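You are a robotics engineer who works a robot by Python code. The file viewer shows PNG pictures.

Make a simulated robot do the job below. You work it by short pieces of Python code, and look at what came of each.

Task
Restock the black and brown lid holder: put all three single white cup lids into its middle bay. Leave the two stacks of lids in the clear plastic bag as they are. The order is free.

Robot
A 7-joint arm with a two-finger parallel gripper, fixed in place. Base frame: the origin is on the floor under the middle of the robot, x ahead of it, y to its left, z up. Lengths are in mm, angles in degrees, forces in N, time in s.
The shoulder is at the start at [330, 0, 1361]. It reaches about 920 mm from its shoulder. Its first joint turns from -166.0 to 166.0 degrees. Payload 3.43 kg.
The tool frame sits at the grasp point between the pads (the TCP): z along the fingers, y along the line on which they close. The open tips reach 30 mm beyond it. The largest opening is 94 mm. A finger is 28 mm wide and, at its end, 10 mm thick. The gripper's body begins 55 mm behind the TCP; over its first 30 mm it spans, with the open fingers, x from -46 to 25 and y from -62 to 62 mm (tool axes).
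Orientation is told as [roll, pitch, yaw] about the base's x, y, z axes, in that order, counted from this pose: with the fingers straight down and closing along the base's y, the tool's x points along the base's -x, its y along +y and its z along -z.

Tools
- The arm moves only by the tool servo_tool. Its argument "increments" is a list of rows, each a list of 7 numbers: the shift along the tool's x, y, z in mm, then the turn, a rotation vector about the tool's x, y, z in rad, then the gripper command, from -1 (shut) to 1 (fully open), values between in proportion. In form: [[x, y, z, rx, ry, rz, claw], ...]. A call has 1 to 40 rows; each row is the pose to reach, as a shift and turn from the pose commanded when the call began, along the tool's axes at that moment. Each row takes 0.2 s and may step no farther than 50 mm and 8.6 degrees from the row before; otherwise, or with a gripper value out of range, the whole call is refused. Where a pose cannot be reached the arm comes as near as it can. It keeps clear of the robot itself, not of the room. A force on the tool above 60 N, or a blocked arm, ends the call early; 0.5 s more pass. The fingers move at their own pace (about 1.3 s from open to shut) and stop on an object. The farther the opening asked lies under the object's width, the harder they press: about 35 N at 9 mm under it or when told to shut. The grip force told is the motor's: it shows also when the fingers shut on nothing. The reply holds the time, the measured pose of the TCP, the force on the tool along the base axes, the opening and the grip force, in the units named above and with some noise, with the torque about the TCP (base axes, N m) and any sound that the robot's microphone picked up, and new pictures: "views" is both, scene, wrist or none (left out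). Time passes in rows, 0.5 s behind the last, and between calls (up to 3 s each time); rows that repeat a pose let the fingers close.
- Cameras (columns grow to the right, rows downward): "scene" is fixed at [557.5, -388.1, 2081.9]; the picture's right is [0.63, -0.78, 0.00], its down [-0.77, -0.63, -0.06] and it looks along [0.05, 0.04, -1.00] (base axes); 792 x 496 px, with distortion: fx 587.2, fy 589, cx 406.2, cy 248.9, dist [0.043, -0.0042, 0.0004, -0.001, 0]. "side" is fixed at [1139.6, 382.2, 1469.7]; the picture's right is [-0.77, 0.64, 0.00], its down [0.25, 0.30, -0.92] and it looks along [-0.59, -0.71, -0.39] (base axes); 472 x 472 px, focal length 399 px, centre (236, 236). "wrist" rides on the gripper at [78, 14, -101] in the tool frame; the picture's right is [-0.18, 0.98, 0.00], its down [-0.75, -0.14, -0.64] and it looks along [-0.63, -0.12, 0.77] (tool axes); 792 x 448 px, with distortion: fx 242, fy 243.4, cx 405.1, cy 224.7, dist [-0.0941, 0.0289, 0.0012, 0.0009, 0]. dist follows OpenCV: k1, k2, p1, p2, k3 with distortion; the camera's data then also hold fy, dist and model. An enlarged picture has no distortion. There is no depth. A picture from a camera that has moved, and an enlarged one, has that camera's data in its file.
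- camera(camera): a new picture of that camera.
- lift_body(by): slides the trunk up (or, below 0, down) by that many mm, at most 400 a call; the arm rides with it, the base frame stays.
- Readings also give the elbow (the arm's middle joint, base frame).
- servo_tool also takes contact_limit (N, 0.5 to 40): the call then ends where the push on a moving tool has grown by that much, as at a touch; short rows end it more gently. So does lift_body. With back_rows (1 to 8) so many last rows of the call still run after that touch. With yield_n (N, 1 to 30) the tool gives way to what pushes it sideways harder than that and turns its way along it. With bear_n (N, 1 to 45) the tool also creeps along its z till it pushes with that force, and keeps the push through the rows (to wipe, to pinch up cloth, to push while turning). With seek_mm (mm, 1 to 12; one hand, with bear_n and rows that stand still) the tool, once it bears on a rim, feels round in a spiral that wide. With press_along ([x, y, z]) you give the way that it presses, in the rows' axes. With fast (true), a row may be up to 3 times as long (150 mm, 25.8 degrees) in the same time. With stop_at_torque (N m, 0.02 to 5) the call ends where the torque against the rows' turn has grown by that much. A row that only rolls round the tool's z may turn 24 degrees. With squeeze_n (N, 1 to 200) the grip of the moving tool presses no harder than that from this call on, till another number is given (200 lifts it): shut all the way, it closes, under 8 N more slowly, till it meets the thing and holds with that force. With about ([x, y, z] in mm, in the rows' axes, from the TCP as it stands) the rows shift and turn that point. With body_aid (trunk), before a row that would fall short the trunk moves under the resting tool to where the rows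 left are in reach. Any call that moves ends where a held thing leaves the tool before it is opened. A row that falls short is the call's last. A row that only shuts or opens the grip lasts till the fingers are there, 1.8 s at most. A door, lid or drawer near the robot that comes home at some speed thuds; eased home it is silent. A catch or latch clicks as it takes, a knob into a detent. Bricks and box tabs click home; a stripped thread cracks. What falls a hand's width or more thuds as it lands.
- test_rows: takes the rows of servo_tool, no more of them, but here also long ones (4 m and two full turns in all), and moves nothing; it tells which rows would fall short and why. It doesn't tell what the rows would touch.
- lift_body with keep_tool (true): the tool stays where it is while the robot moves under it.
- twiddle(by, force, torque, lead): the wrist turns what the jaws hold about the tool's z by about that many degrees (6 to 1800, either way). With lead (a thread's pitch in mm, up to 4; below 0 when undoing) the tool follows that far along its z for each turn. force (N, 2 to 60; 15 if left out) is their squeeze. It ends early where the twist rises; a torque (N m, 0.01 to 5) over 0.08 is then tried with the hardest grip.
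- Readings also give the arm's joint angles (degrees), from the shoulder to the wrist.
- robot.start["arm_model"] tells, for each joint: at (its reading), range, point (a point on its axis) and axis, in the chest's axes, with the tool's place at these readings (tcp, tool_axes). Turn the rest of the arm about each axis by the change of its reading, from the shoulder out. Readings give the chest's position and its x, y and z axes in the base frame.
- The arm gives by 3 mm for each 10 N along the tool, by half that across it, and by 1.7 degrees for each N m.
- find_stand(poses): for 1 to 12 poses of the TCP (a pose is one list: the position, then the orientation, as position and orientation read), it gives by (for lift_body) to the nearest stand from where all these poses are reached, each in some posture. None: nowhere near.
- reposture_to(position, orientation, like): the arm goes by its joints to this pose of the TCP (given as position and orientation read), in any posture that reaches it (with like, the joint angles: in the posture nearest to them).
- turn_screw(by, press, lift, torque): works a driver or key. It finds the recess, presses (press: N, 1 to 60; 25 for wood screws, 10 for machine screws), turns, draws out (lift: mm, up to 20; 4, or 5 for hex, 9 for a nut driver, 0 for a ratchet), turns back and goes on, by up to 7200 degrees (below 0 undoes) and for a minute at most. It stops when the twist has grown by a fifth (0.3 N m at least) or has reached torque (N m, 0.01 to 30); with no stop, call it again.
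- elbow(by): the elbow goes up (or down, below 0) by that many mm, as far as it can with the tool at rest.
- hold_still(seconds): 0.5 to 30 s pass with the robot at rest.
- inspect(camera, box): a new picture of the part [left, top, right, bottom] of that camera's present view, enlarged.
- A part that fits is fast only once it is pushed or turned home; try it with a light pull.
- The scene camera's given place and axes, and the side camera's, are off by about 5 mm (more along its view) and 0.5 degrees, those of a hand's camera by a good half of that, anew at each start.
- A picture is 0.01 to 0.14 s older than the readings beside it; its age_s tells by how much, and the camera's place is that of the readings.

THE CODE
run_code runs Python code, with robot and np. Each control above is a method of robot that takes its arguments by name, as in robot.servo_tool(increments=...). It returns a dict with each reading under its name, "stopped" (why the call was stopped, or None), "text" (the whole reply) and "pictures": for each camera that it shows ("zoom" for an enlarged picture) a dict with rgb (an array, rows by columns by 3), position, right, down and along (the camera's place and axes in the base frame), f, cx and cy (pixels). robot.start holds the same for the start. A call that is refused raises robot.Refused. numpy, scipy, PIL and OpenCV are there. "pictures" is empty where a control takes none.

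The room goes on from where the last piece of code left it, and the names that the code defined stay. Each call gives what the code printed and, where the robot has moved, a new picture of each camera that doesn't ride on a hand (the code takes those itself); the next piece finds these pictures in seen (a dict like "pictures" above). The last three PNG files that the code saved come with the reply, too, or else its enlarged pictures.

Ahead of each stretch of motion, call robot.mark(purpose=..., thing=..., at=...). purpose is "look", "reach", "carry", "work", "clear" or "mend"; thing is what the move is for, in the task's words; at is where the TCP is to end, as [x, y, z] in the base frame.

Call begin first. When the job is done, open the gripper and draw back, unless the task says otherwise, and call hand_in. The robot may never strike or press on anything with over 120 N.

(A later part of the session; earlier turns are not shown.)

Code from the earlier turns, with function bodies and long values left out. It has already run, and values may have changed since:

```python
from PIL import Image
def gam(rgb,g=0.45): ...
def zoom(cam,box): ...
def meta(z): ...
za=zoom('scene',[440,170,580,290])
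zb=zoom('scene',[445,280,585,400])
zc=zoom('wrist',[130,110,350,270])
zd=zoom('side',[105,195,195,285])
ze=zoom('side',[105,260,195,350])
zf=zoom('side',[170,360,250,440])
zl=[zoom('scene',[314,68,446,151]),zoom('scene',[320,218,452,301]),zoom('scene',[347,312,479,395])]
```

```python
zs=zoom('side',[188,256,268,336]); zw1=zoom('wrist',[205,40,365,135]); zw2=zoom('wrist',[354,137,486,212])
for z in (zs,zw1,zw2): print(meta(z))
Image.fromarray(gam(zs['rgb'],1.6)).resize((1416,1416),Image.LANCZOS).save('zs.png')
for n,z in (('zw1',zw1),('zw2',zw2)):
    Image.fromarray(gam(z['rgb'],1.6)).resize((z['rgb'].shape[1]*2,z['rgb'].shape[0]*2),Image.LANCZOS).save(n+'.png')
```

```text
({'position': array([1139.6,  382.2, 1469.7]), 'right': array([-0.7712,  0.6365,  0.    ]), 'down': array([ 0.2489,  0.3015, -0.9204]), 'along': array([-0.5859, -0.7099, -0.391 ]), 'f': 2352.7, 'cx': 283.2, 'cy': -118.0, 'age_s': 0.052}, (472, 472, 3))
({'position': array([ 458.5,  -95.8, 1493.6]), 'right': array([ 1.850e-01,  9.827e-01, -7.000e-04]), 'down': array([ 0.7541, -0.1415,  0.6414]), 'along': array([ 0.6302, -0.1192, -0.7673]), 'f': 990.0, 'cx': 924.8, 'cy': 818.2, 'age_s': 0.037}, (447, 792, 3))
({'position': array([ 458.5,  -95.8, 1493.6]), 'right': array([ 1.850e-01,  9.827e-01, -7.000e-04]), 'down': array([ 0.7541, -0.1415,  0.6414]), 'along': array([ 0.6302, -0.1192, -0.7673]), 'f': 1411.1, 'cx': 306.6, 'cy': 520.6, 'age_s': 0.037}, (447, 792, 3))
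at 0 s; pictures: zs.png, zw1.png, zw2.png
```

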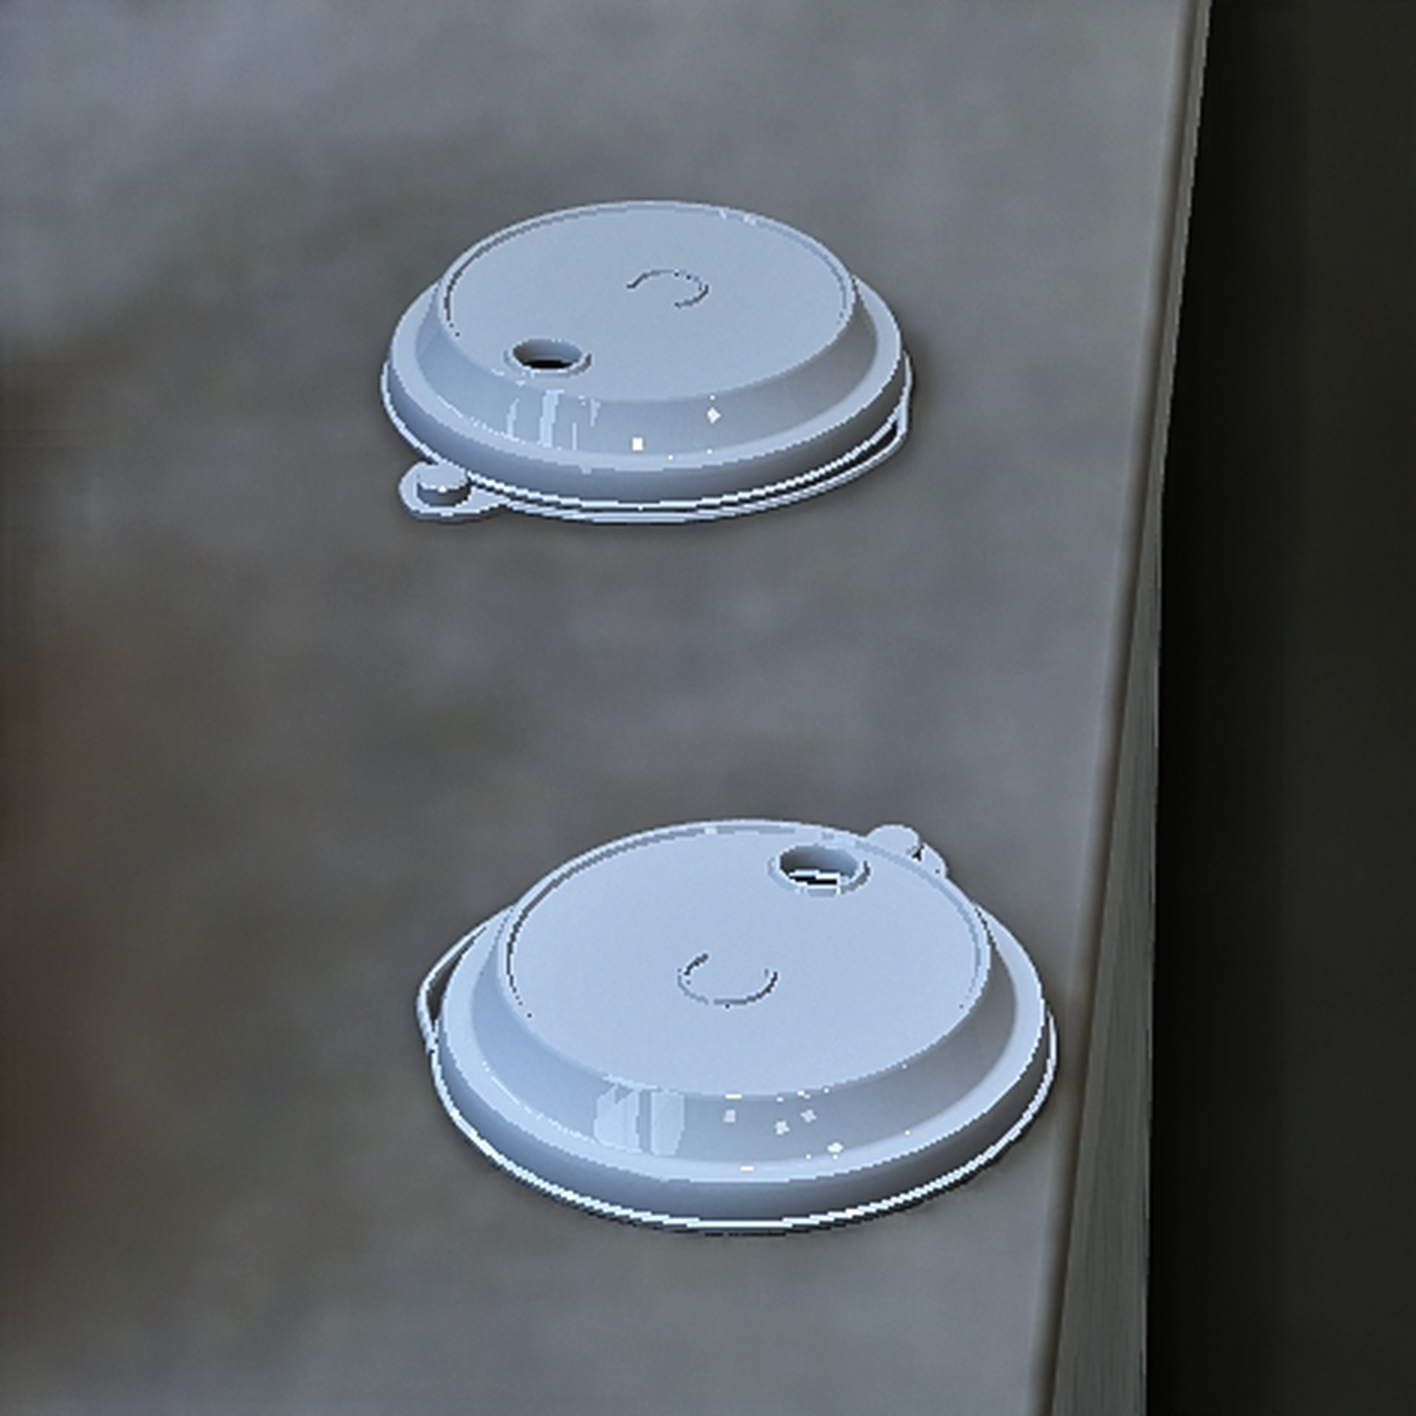

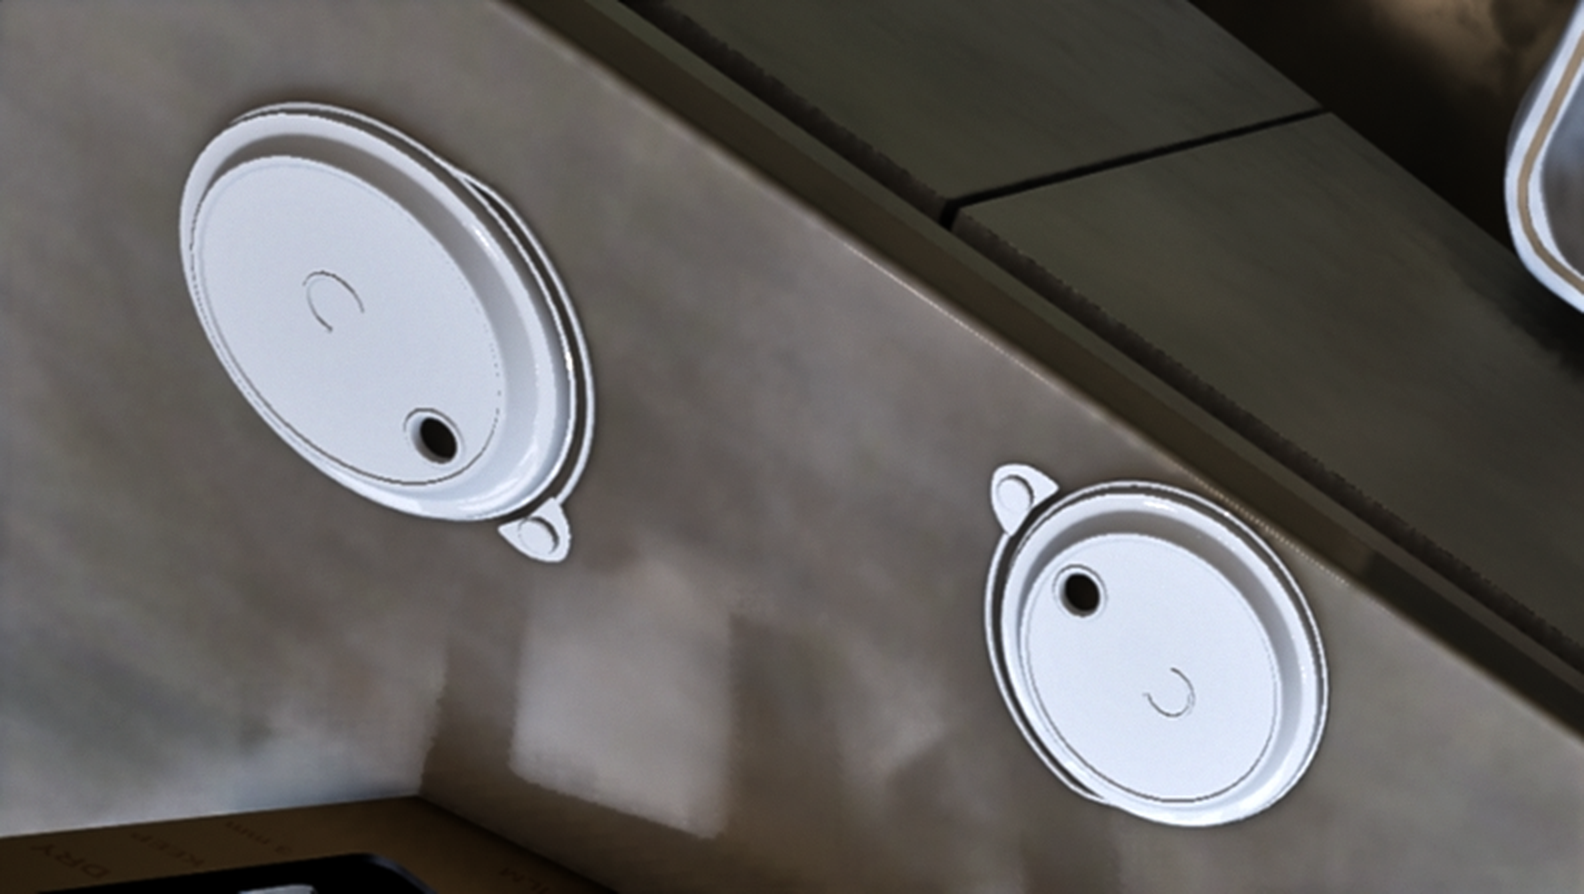

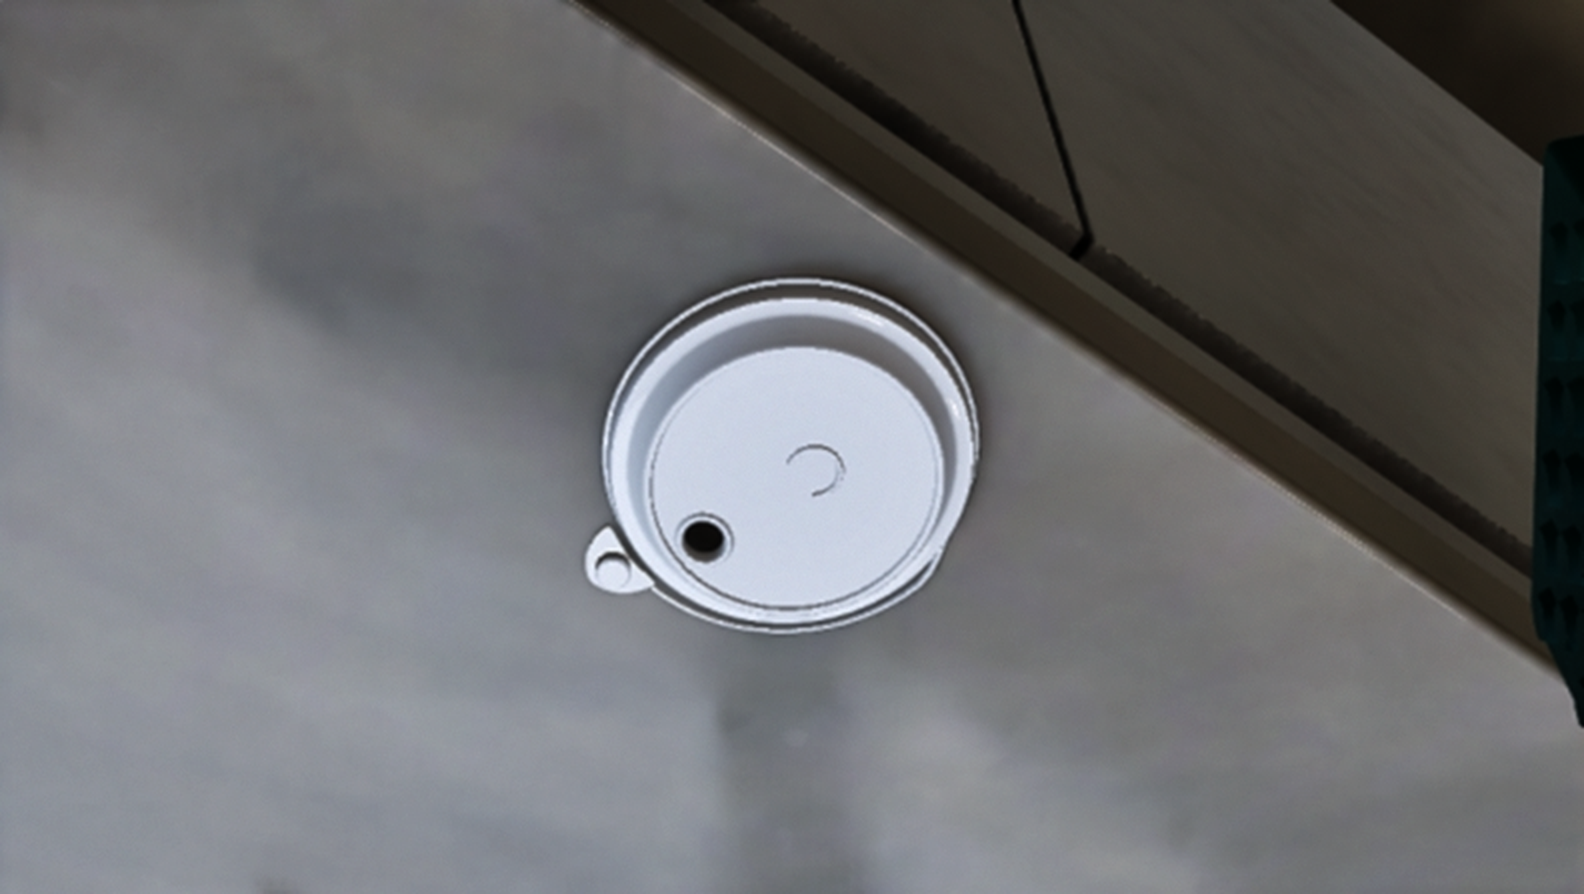

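```python
from scipy.optimize import least_squares
from scipy.spatial.transform import Rotation as Rot
np.set_printoptions(precision=2,suppress=True,linewidth=160)
def camR(z):
    M=np.array([z['right'],z['down'],z['along']]).T
    u,s,vt=np.linalg.svd(M); return u@vt
corr={'scene':np.zeros(6),'side':np.zeros(6),'wrist':np.zeros(6)}
def pose(z,c,cr=None):
    d=(cr or corr)[c]; R=camR(z)
    return np.array(z['position'])+R@d[:3], R@Rot.from_rotvec(np.radians(d[3:])).as_matrix()
def proj(z,c,P,s=1,cr=None):
    p,R=pose(z,c,cr); q=(np.asarray(P)-p)@R
    x=q[...,0]/q[...,2]; y=q[...,1]/q[...,2]
    if 'dist' in z:
        k1,k2,p1,p2,k3=z['dist']; r2=x*x+y*y; g=1+k1*r2+k2*r2*r2
        x,y=x*g+2*p1*x*y+p2*(r2+2*x*x), y*g+p1*(r2+2*y*y)+2*p2*x*y
    return s*np.stack([z['f']*x+z['cx'],z.get('fy',z['f'])*y+z['cy']],-1)
def ray(z,c,uv,s=1):
    p,R=pose(z,c); d=R@np.array([(uv[0]/s-z['cx'])/z['f'],(uv[1]/s-z['cy'])/z['f'],1]); return p,d/np.linalg.norm(d)
def onz(z,c,uv,s,h):
    p,d=ray(z,c,uv,s); return p+d*(h-p[2])/d[2]
def tri(obs):
    A=np.zeros((3,3));b=np.zeros(3)
    for z,c,s,uv in obs:
        p,d=ray(z,c,uv,s); M=np.eye(3)-np.outer(d,d); A+=M;b+=M@p
    X=np.linalg.solve(A,b)
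    return X,[round(float(np.linalg.norm(np.cross(X-ray(z,c,uv,s)[0],ray(z,c,uv,s)[1]))),1) for z,c,s,uv in obs]
F={
'Ah':[(zl[0],'scene',2,(912,522)),(zf,'side',3,(441,597)),(zw2,'wrist',2,(704,540))],
'Ap':[(zl[0],'scene',2,(1068,582)),(zf,'side',3,(232,598)),(zw2,'wrist',2,(612,571))],
'Ac':[(zl[0],'scene',2,(727,477)),(zf,'side',3,(698,695)),(zw2,'wrist',2,(815,471))],
'Bh':[(zl[1],'scene',2,(744,630)),(zs,'side',3,(819,866)),(zw1,'wrist',2,(1080,592))],
'Bp':[(zl[1],'scene',2,(708,789)),(zs,'side',3,(894,838)),(zw1,'wrist',2,(1015,496))],
'Bc':[(zl[1],'scene',2,(790,444)),(zs,'side',3,(727,976)),(zw1,'wrist',2,(1169,692))],
'Ch':[(zl[2],'scene',2,(874,401)),(zs,'side',3,(548,355)),(zw1,'wrist',2,(433,437))],
'Cp':[(zl[2],'scene',2,(947,247)),(zs,'side',3,(443,477)),(zw1,'wrist',2,(536,535))],
'Cc':[(zl[2],'scene',2,(784,574)),(zs,'side',3,(667,288)),(zw1,'wrist',2,(334,302))],
'Hn':[(za,'scene',2,(304,213)),(ze,'side',3,(932,1246)),(zc,'wrist',2,(1371,388))],
'Hf':[(ze,'side',3,(1217,320)),(zc,'wrist',2,(806,113))],
'Hw':[(za,'scene',2,(350,160)),(ze,'side',3,(882,580))],
'Hwb':[(za,'scene',2,(822,86)),(ze,'side',3,(159,570))],
'T1a':[(za,'scene',2,(565,826)),(zd,'side',3,(1002,176)),(zc,'wrist',2,(765,570))],
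'T2a':[(zb,'scene',2,(577,399)),(zd,'side',3,(1115,211)),(zc,'wrist',2,(525,390))],
'T1b':[(zb,'scene',2,(545,113)),(zd,'side',3,(1047,186)),(zc,'wrist',2,(667,495))],
'T2b':[(zb,'scene',2,(596,580)),(zd,'side',3,(1150,218)),(zc,'wrist',2,(427,318))],
}
X0={}
for k,o in F.items():
    X,e=tri(o); X0[k]=X; print(k,X,e)
keys=list(F)
def res(v):
    cr={'scene':v[:6],'side':v[6:12],'wrist':v[12:18]}
    r=[v[:6]/[4,4,7,.4,.4,.4],v[6:12]/[4,4,7,.4,.4,.4],v[12:18]/[2.3,2.3,4,.25,.25,.25]]
    for i,k in enumerate(keys):
        X=v[18+3*i:21+3*i]
        for z,c,s,uv in F[k]:
            r.append((proj(z,c,X,s,cr)-uv)/(2 if k[0] in 'ABC' else 4))
    return np.concatenate(r)
sol=least_squares(res,np.concatenate([np.zeros(18)]+[X0[k] for k in keys]))
v=sol.x; print(sol.cost, v[:18].reshape(3,6))
corr={'scene':v[:6],'side':v[6:12],'wrist':v[12:18]}
for k,o in F.items():
    X,e=tri(o); X0[k]=X; print(k,X,e)
```

```text
Ah [ 814.96 -137.79  870.83] [2.8, 1.2, 2.6]
Ap [ 826.68 -163.43  858.52] [2.9, 1.4, 2.6]
Ac [ 800.97 -107.78  870.71] [2.9, 1.3, 2.5]
Bh [ 549.86 -334.59  871.63] [3.4, 3.3, 1.6]
Bp [ 524.87 -346.46  860.66] [3.4, 3.3, 1.2]
Bc [ 579.5  -320.43  871.41] [3.3, 3.2, 1.6]
Ch [ 481.75 -491.24  871.14] [4.2, 4.4, 1.7]
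Cp [ 509.33 -485.4   859.16] [4.2, 4.4, 1.7]
Cc [ 449.54 -497.87  870.63] [4.4, 4.7, 1.6]
Hn [ 762.84 -347.22  854.16] [3.2, 2.5, 2.1]
Hf [ 568.93 -573.    850.15] [1.1, 1.1]
Hw [ 760.2  -350.26  971.65] [2.4, 2.4]
Hwb [ 841.89 -423.16  970.65] [2.2, 2.2]
T1a [ 654.96 -469.58 1141.39] [2.5, 3.3, 0.9]
T2a [ 591.19 -541.69 1102.29] [3.3, 3.9, 0.7]
T1b [ 629.   -498.81 1125.88] [2.8, 4.3, 1.7]
T2b [ 566.06 -570.09 1087.69] [3.8, 4.8, 1.2]
6.918767627801014 [[-1.39 -1.59  1.64 -0.13  0.18 -0.3 ]
 [-2.02  1.92  1.17  0.05  0.35  0.14]
 [-0.5   0.   -3.05 -0.06  0.27  0.08]]
Ah [ 814.43 -136.84  870.67] [0.1, 0.1, 0.0]
Ap [ 826.13 -162.46  858.52] [0.2, 0.0, 0.2]
Ac [ 800.46 -106.87  870.37] [0.2, 0.2, 0.1]
Bh [ 548.94 -334.37  869.97] [0.0, 0.0, 0.0]
Bp [ 523.88 -346.32  858.85] [0.4, 0.2, 0.4]
Bc [ 578.66 -320.12  869.91] [0.1, 0.0, 0.1]
Ch [ 480.73 -491.14  869.7 ] [0.2, 0.2, 0.3]
Cp [ 508.39 -485.2   857.86] [0.2, 0.1, 0.2]
Cc [ 448.41 -497.89  868.99] [0.2, 0.2, 0.2]
Hn [ 762.22 -346.27  854.16] [0.2, 0.4, 0.5]
Hf [ 567.75 -566.48  853.49] [0.4, 0.4]
Hw [ 758.72 -350.37  970.85] [0.0, 0.0]
Hwb [ 840.34 -422.85  970.62] [0.4, 0.4]
T1a [ 654.06 -468.71 1141.32] [0.3, 0.3, 0.2]
T2a [ 590.28 -540.87 1102.1 ] [0.4, 0.3, 0.5]
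T1b [ 628.1  -497.96 1125.76] [0.3, 0.8, 1.0]
T2b [ 565.15 -569.28 1087.45] [0.1, 0.7, 0.6]
at 0 s; pictures: none, as the robot has not moved
```

```python
O=X0['Hn'].copy()
pts=np.array([X0[k] for k in ['Hn','Hf','Hw','T1a','T2a','T1b','T2b']])
c=pts[:,:2].mean(0); uu=np.linalg.svd(pts[:,:2]-c)[2][0]; uu=uu*np.sign(-uu[0])
U=np.array([*uu,0]); W=np.array([-uu[1],uu[0],0]); Z=np.array([0,0,1.])
print(U,W,np.degrees(np.arctan2(U[1],U[0])),(pts-O)@W)
th=np.radians(22); A_=np.sin(th)*U+np.cos(th)*Z; B_=np.cos(th)*U-np.sin(th)*Z
O=X0['Hw'].copy()
def hc(P): return np.array([(P-O)@B_,(P-O)@W,(P-O)@A_])
def hp(b,w,a): return O+b*B_+w*W+a*A_
def onpl(z,c,uv,s,n,d):
    p,r=ray(z,c,uv,s); return p+r*(d-(p-O)@n)/(r@n)
for k in ['Hn','Hf','Hw','Hwb','T1a','T1b','T2a','T2b']: print(k,hc(X0[k]))
print('front face from wrist')
for n,uv in dict(end_top=(230,175),end_top2=(290,212),s3a=(778,150),s3b=(877,224),p2b=(427,318),p2a=(528,391),s2a=(957,283),s2b=(1055,357),p1b=(667,493),p1a=(768,571),s1a=(1137,418),p0b=(908,680),p0a=(952,716),e1=(500,150),e2=(500,186),e3=(600,281),e4=(700,347),e5=(850,429),e6=(950,495),sb2=(1010,315)).items():
    print(n,hc(onpl(zc,'wrist',uv,2,W,0)))
print('near end wall from the side, b=0')
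for n,(z,uv) in dict(tl=(zd,(183,143)),tl0=(zd,(163,150)),sl=(zd,(324,200)),sr=(zd,(734,200)),tr=(zd,(873,150)),tr0=(zd,(893,160)),sb=(zd,(520,1200)),slb=(zd,(319,1100)),srb=(zd,(726,1100)),bot=(ze,(520,572)),botl=(ze,(176,567)),botr=(ze,(864,577))).items():
    print(n,hc(onpl(z,'side',uv,3,B_,0)))
```

```text
[-0.66 -0.75  0.  ] [ 0.75 -0.66  0.  ] -131.47013003594094 [ 0.    0.11  0.09  0.04  0.03 -0.04  0.02]
Hn [  38.71   -0.09 -110.21]
Hf [311.36   0.01  -0.77]
Hw [0. 0. 0.]
Hwb [  0.33 109.15  -0.12]
T1a [ 82.62  -0.05 217.24]
T1b [124.71  -0.14 217.46]
T2a [186.6   -0.06 216.95]
T2b [227.26  -0.08 217.57]
front face from wrist
end_top [309.57   0.   217.97]
end_top2 [287.95   0.   215.55]
s3a [287.93  -0.    34.43]
s3b [230.98  -0.    34.09]
p2b [227.79   0.   216.82]
p2a [185.61   0.   216.12]
s2a [185.21  -0.    33.37]
s2b [127.89   0.    33.46]
p1b [126.47   0.   215.65]
p1a [ 81.78  -0.   216.54]
s1a [80.21 -0.   33.01]
p0b [ 19.48   0.   218.06]
p0a [ -0.67  -0.   219.09]
e1 [307.75   0.   136.07]
e2 [287.57   0.   150.73]
e3 [229.24  -0.   158.67]
e4 [185.81   0.   155.23]
e5 [126.97  -0.   143.06]
e6 [ 81.35  -0.   139.38]
sb2 [158.72  -0.    28.8 ]
near end wall from the side, b=0
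tl [  0.   106.21 216.55]
tl0 [  0.   109.21 215.48]
sl [ -0.    85.   208.26]
sr [  0.    23.59 208.81]
tr [ -0.     2.87 216.42]
tr0 [  0.    -0.13 214.96]
sb [ 0.   54.69 59.46]
slb [ 0.   84.99 74.02]
srb [ 0.   23.88 74.79]
bot [ 0.   54.32  0.4 ]
botl [ -0.   106.12   0.4 ]
botr [0.   2.67 0.41]
at 0 s; pictures: none, as the robot has not moved
```

```python
from PIL import ImageDraw
print('tops')
for n,(z,uv) in dict(e0=(za,(570,406)),e0b=(za,(1030,334)),e0b2=(za,(1030,347)),d1f=(za,(640,913)),d1f2=(za,(640,927)),d1fe=(za,(692,905)),d1b=(za,(1060,846)),d1b2=(za,(1050,861)),d2f=(zb,(650,478)),d2f2=(zb,(650,491)),d2fe=(zb,(699,465)),d2b=(zb,(1060,409)),d2b2=(zb,(1050,424)),e3f=(zb,(700,932)),e3b=(zb,(1100,864)),bk1=(za,(1122,800)),bk1o=(za,(1129,800)),bk1i=(za,(1112,800)),fr1o=(za,(570,880)),fr1i=(za,(587,880))).items():
    print(n,hc(onpl(z,'scene',uv,2,A_,216.7)))
def model_lines():
    L=[]
    for w in (0,3,106.2,109.2):
        prof=[(0,0),(0,217),(20,217),(20,29),(81.3,29),(81.3,217),(127.3,217),(127.3,29),(185.6,29),(185.6,217),(229,217),(229,29),(287.7,29),(287.7,217),(308,217),(308,0)]
        L.append([hp(b,w,a) for b,a in prof])
    for b in (0,103,106,205.5,208.5,305,308):
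        prof=[(3,217),(23.7,217),(23.7,59.5),(85,59.5),(85,217),(106.2,217)]
        L.append([hp(b,w,a) for w,a in prof])
    return L
def overlay(z,c,s,lines,name,g=0.45,col=(255,0,0)):
    im=Image.fromarray(gam(z['rgb'],g)).resize((z['rgb'].shape[1]*s,z['rgb'].shape[0]*s),Image.LANCZOS); d=ImageDraw.Draw(im)
    for l in lines:
        l=np.array(l)
        if 'dist' in z: l=np.concatenate([np.linspace(l[i],l[i+1],8) for i in range(len(l)-1)])
        d.line([tuple(p) for p in proj(z,c,l,s)],fill=col,width=1)
    im.save(name)
overlay(za,'scene',2,model_lines(),'o1.png');overlay(zb,'scene',2,model_lines(),'o2.png')
ZC=853.3
lid={}
for k,z,uv in (('A',zl[0],(763,486)),('B',zl[1],(782,479)),('C',zl[2],(801,543))):
    top=X0[k+'c'][2]+1
    cc=onz(z,'scene',uv,2,top); t=X0[k+'p']-cc
    lid[k]=dict(c=cc,tab=np.degrees(np.arctan2(t[1],t[0]))); print(k,lid[k],np.linalg.norm(t[:2]))
def circ(c,r,h): 
    t=np.linspace(0,2*np.pi,90); return np.stack([c[0]+r*np.cos(t),c[1]+r*np.sin(t),h+0*t],-1)
for uv in [(513,480),(786,208),(786,755),(1057,480),(704,831),(656,745),(774,772),(1084,508),(850,775),(1050,413)]:
    p=onz(zl[1],'scene',uv,2,ZC+1)-lid['B']['c']; print(uv,np.linalg.norm(p[:2]),(np.degrees(np.arctan2(p[1],p[0]))-lid['B']['tab']+180)%360-180)
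cA=lid['A']['c']
overlay(zf,'side',3,[circ(cA,47.2,854.5),circ(cA,45.5,861),circ(cA,41,862),circ(cA,37,871.3)],'o3.png',1.6)
```

```text
tops
e0 [ -0.18  10.03 216.7 ]
e0b [  0.08  97.17 216.7 ]
e0b2 [  2.59  96.99 216.7 ]
d1f [103.26  12.92 216.7 ]
d1f2 [106.16  12.63 216.7 ]
d1fe [103.34  23.11 216.7 ]
d1b [103.37  95.39 216.7 ]
d1b2 [106.15  93.23 216.7 ]
d2f [207.05  12.97 216.7 ]
d2f2 [209.92  12.69 216.7 ]
d2fe [205.93  23.01 216.7 ]
d2b [206.48  96.21 216.7 ]
d2b2 [209.44  93.97 216.7 ]
e3f [312.83  13.22 216.7 ]
e3b [312.19  97.26 216.7 ]
bk1 [ 95.93 108.09 216.7 ]
bk1o [ 96.16 109.45 216.7 ]
bk1i [ 95.6  106.16 216.7 ]
fr1o [ 94.14   0.14 216.7 ]
fr1i [ 94.7    3.41 216.7 ]
A {'c': array([ 802.81, -112.97,  871.37]), 'tab': np.float64(-64.770294590101)} 54.70708752012035
B {'c': array([ 573.05, -322.99,  870.91]), 'tab': np.float64(-154.6193672664034)} 54.419779834359176
C {'c': array([ 454.39, -496.56,  869.99]), 'tab': np.float64(11.88103442193023)} 55.18391432778188
(513, 480) 47.322617873343084 -76.59770350033693
(786, 208) 47.996422372819964 -166.03338184447296
(786, 755) 47.23413794286627 14.354317383567178
(1057, 480) 47.30746979249742 104.6990440412419
(704, 831) 61.98391034874288 1.0478157603781142
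(656, 745) 50.67489488162826 -12.075555691188015
(774, 772) 50.21230768486095 11.966167770741436
(1084, 508) 52.18014590084892 99.28076160606668
(850, 775) 51.958404569004294 26.682460588038623
(1050, 413) 47.679171654625335 118.8859901944054
at 0 s; pictures: o1.png, o2.png, o3.png
```

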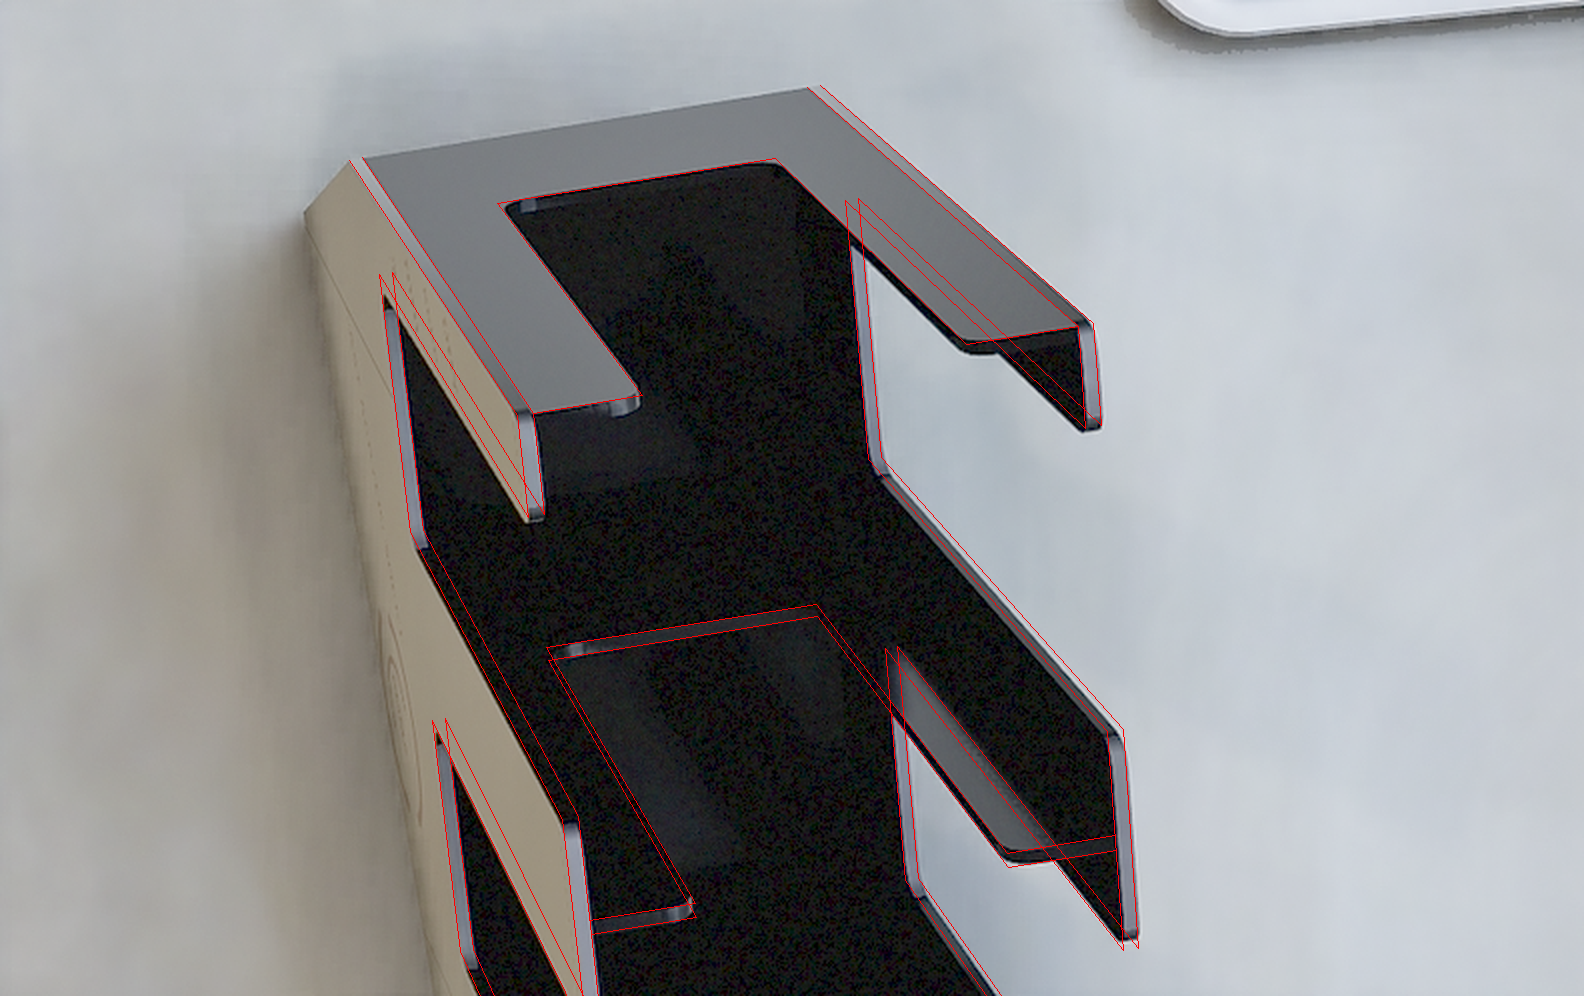

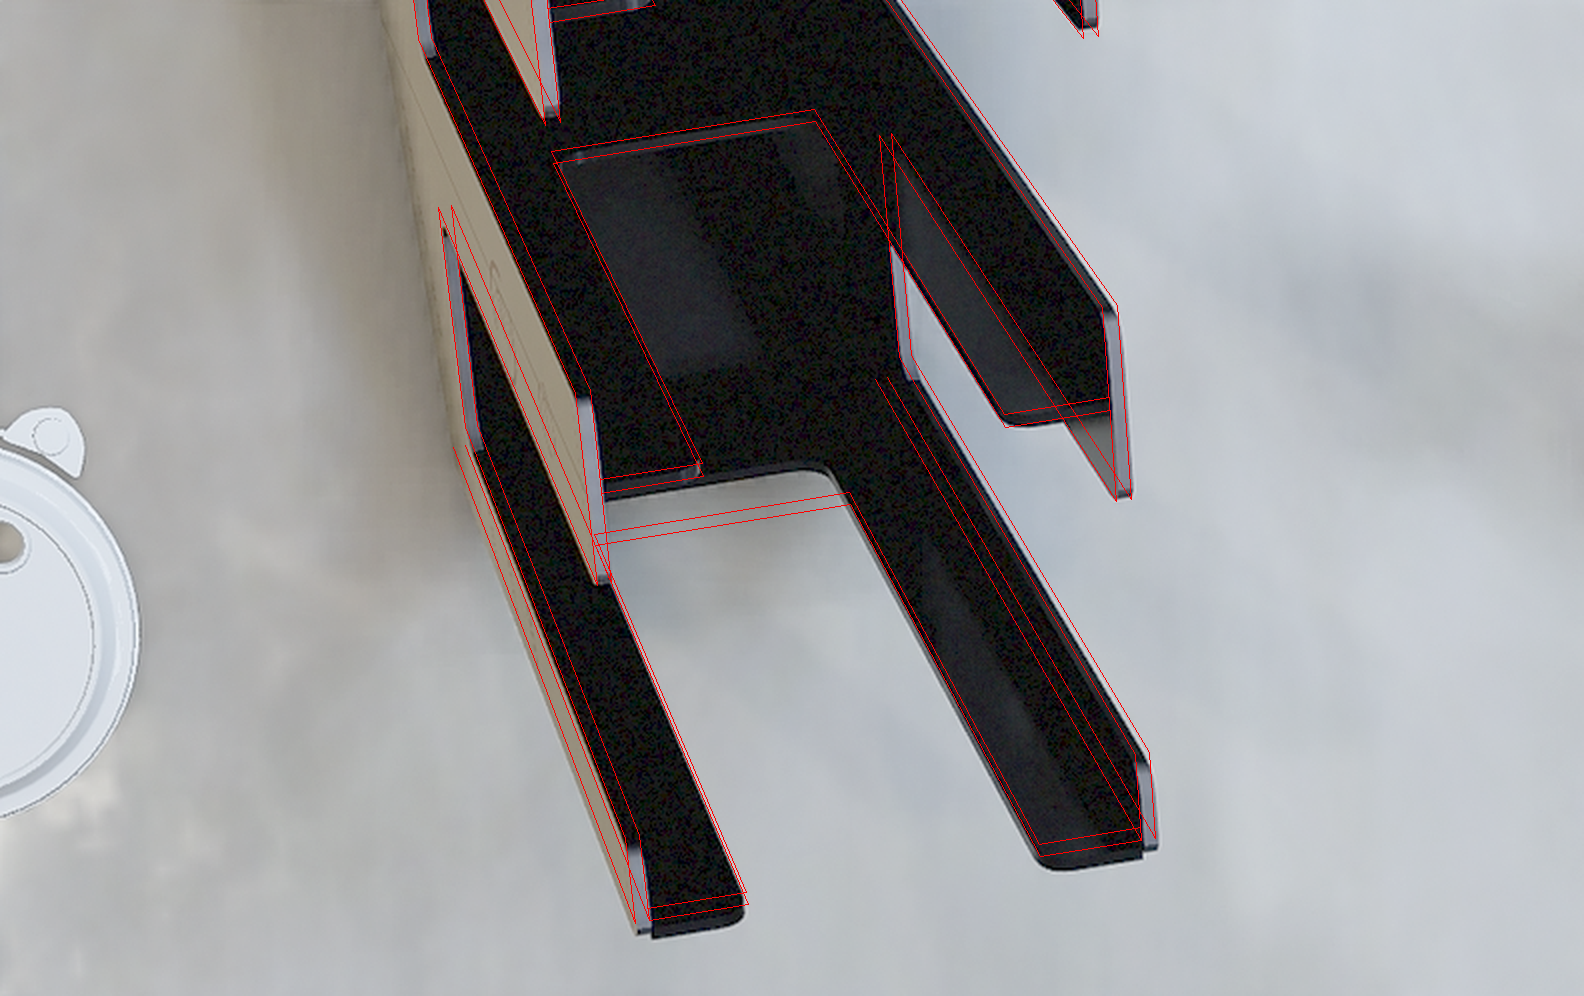

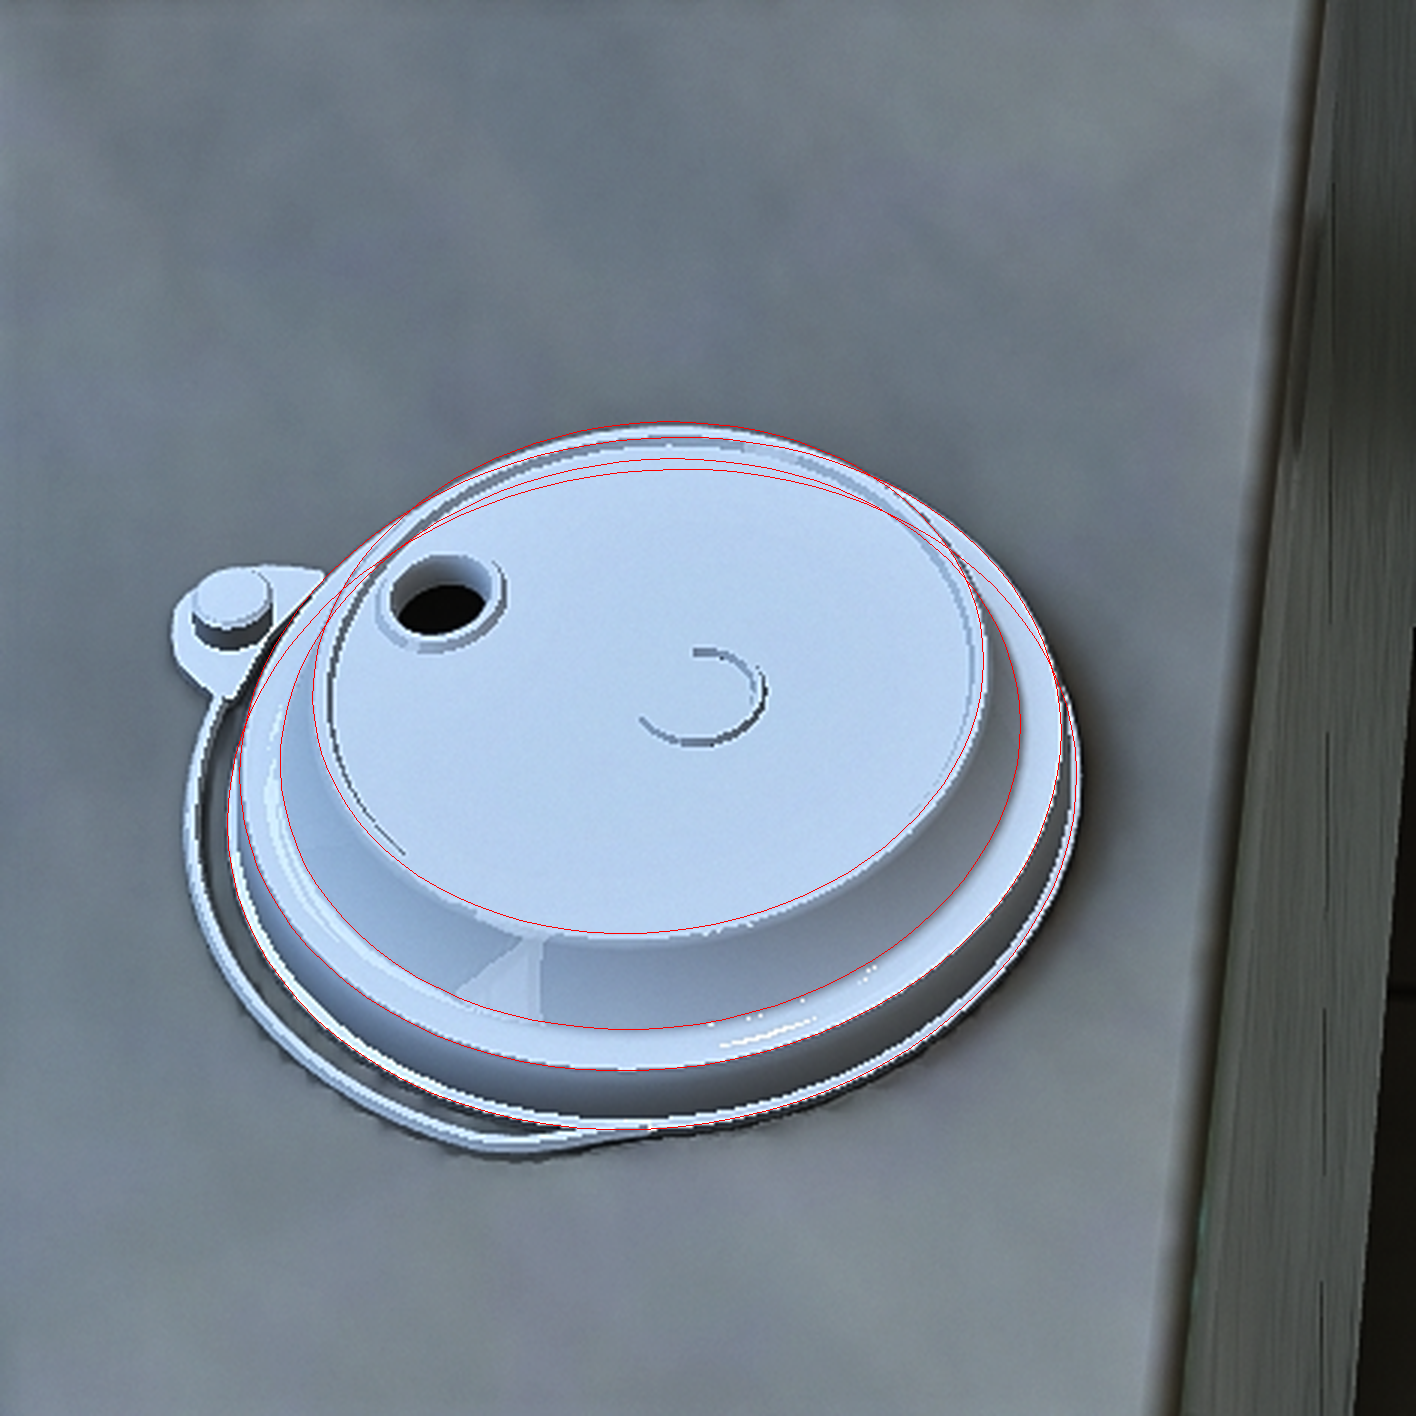

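```python
zh=zoom('side',[250,0,400,150]); zh2=zoom('scene',[140,100,300,200]); zh3=zoom('side',[280,20,370,110])
for z in (zh,zh2,zh3): print(meta(z))
Image.fromarray(gam(zh['rgb'],0.6)).resize((1416,1416),Image.LANCZOS).save('zh.png')
Image.fromarray(gam(zh2['rgb'],0.6)).resize((1584,996),Image.LANCZOS).save('zh2.png')
Image.fromarray(gam(zh3['rgb'],0.5)).resize((1416,1416),Image.LANCZOS).save('zh3.png')
```

```text
({'position': array([1139.6,  382.2, 1469.7]), 'right': array([-0.77,  0.64,  0.  ]), 'down': array([ 0.25,  0.3 , -0.92]), 'along': array([-0.59, -0.71, -0.39]), 'f': 1254.8, 'cx': -44.1, 'cy': 742.6, 'age_s': 0.052}, (472, 472, 3))
({'position': array([ 557.5, -388.1, 2081.9]), 'right': array([ 0.63, -0.78,  0.  ]), 'down': array([-0.77, -0.63, -0.06]), 'along': array([ 0.05,  0.04, -1.  ]), 'f': 2940.1, 'cx': 1320.3, 'cy': 740.3, 'age_s': 0.046}, (498, 792, 3))
({'position': array([1139.6,  382.2, 1469.7]), 'right': array([-0.77,  0.64,  0.  ]), 'down': array([ 0.25,  0.3 , -0.92]), 'along': array([-0.59, -0.71, -0.39]), 'f': 2091.3, 'cx': -230.8, 'cy': 1132.8, 'age_s': 0.052}, (472, 472, 3))
at 0 s; pictures: zh.png, zh2.png, zh3.png
```

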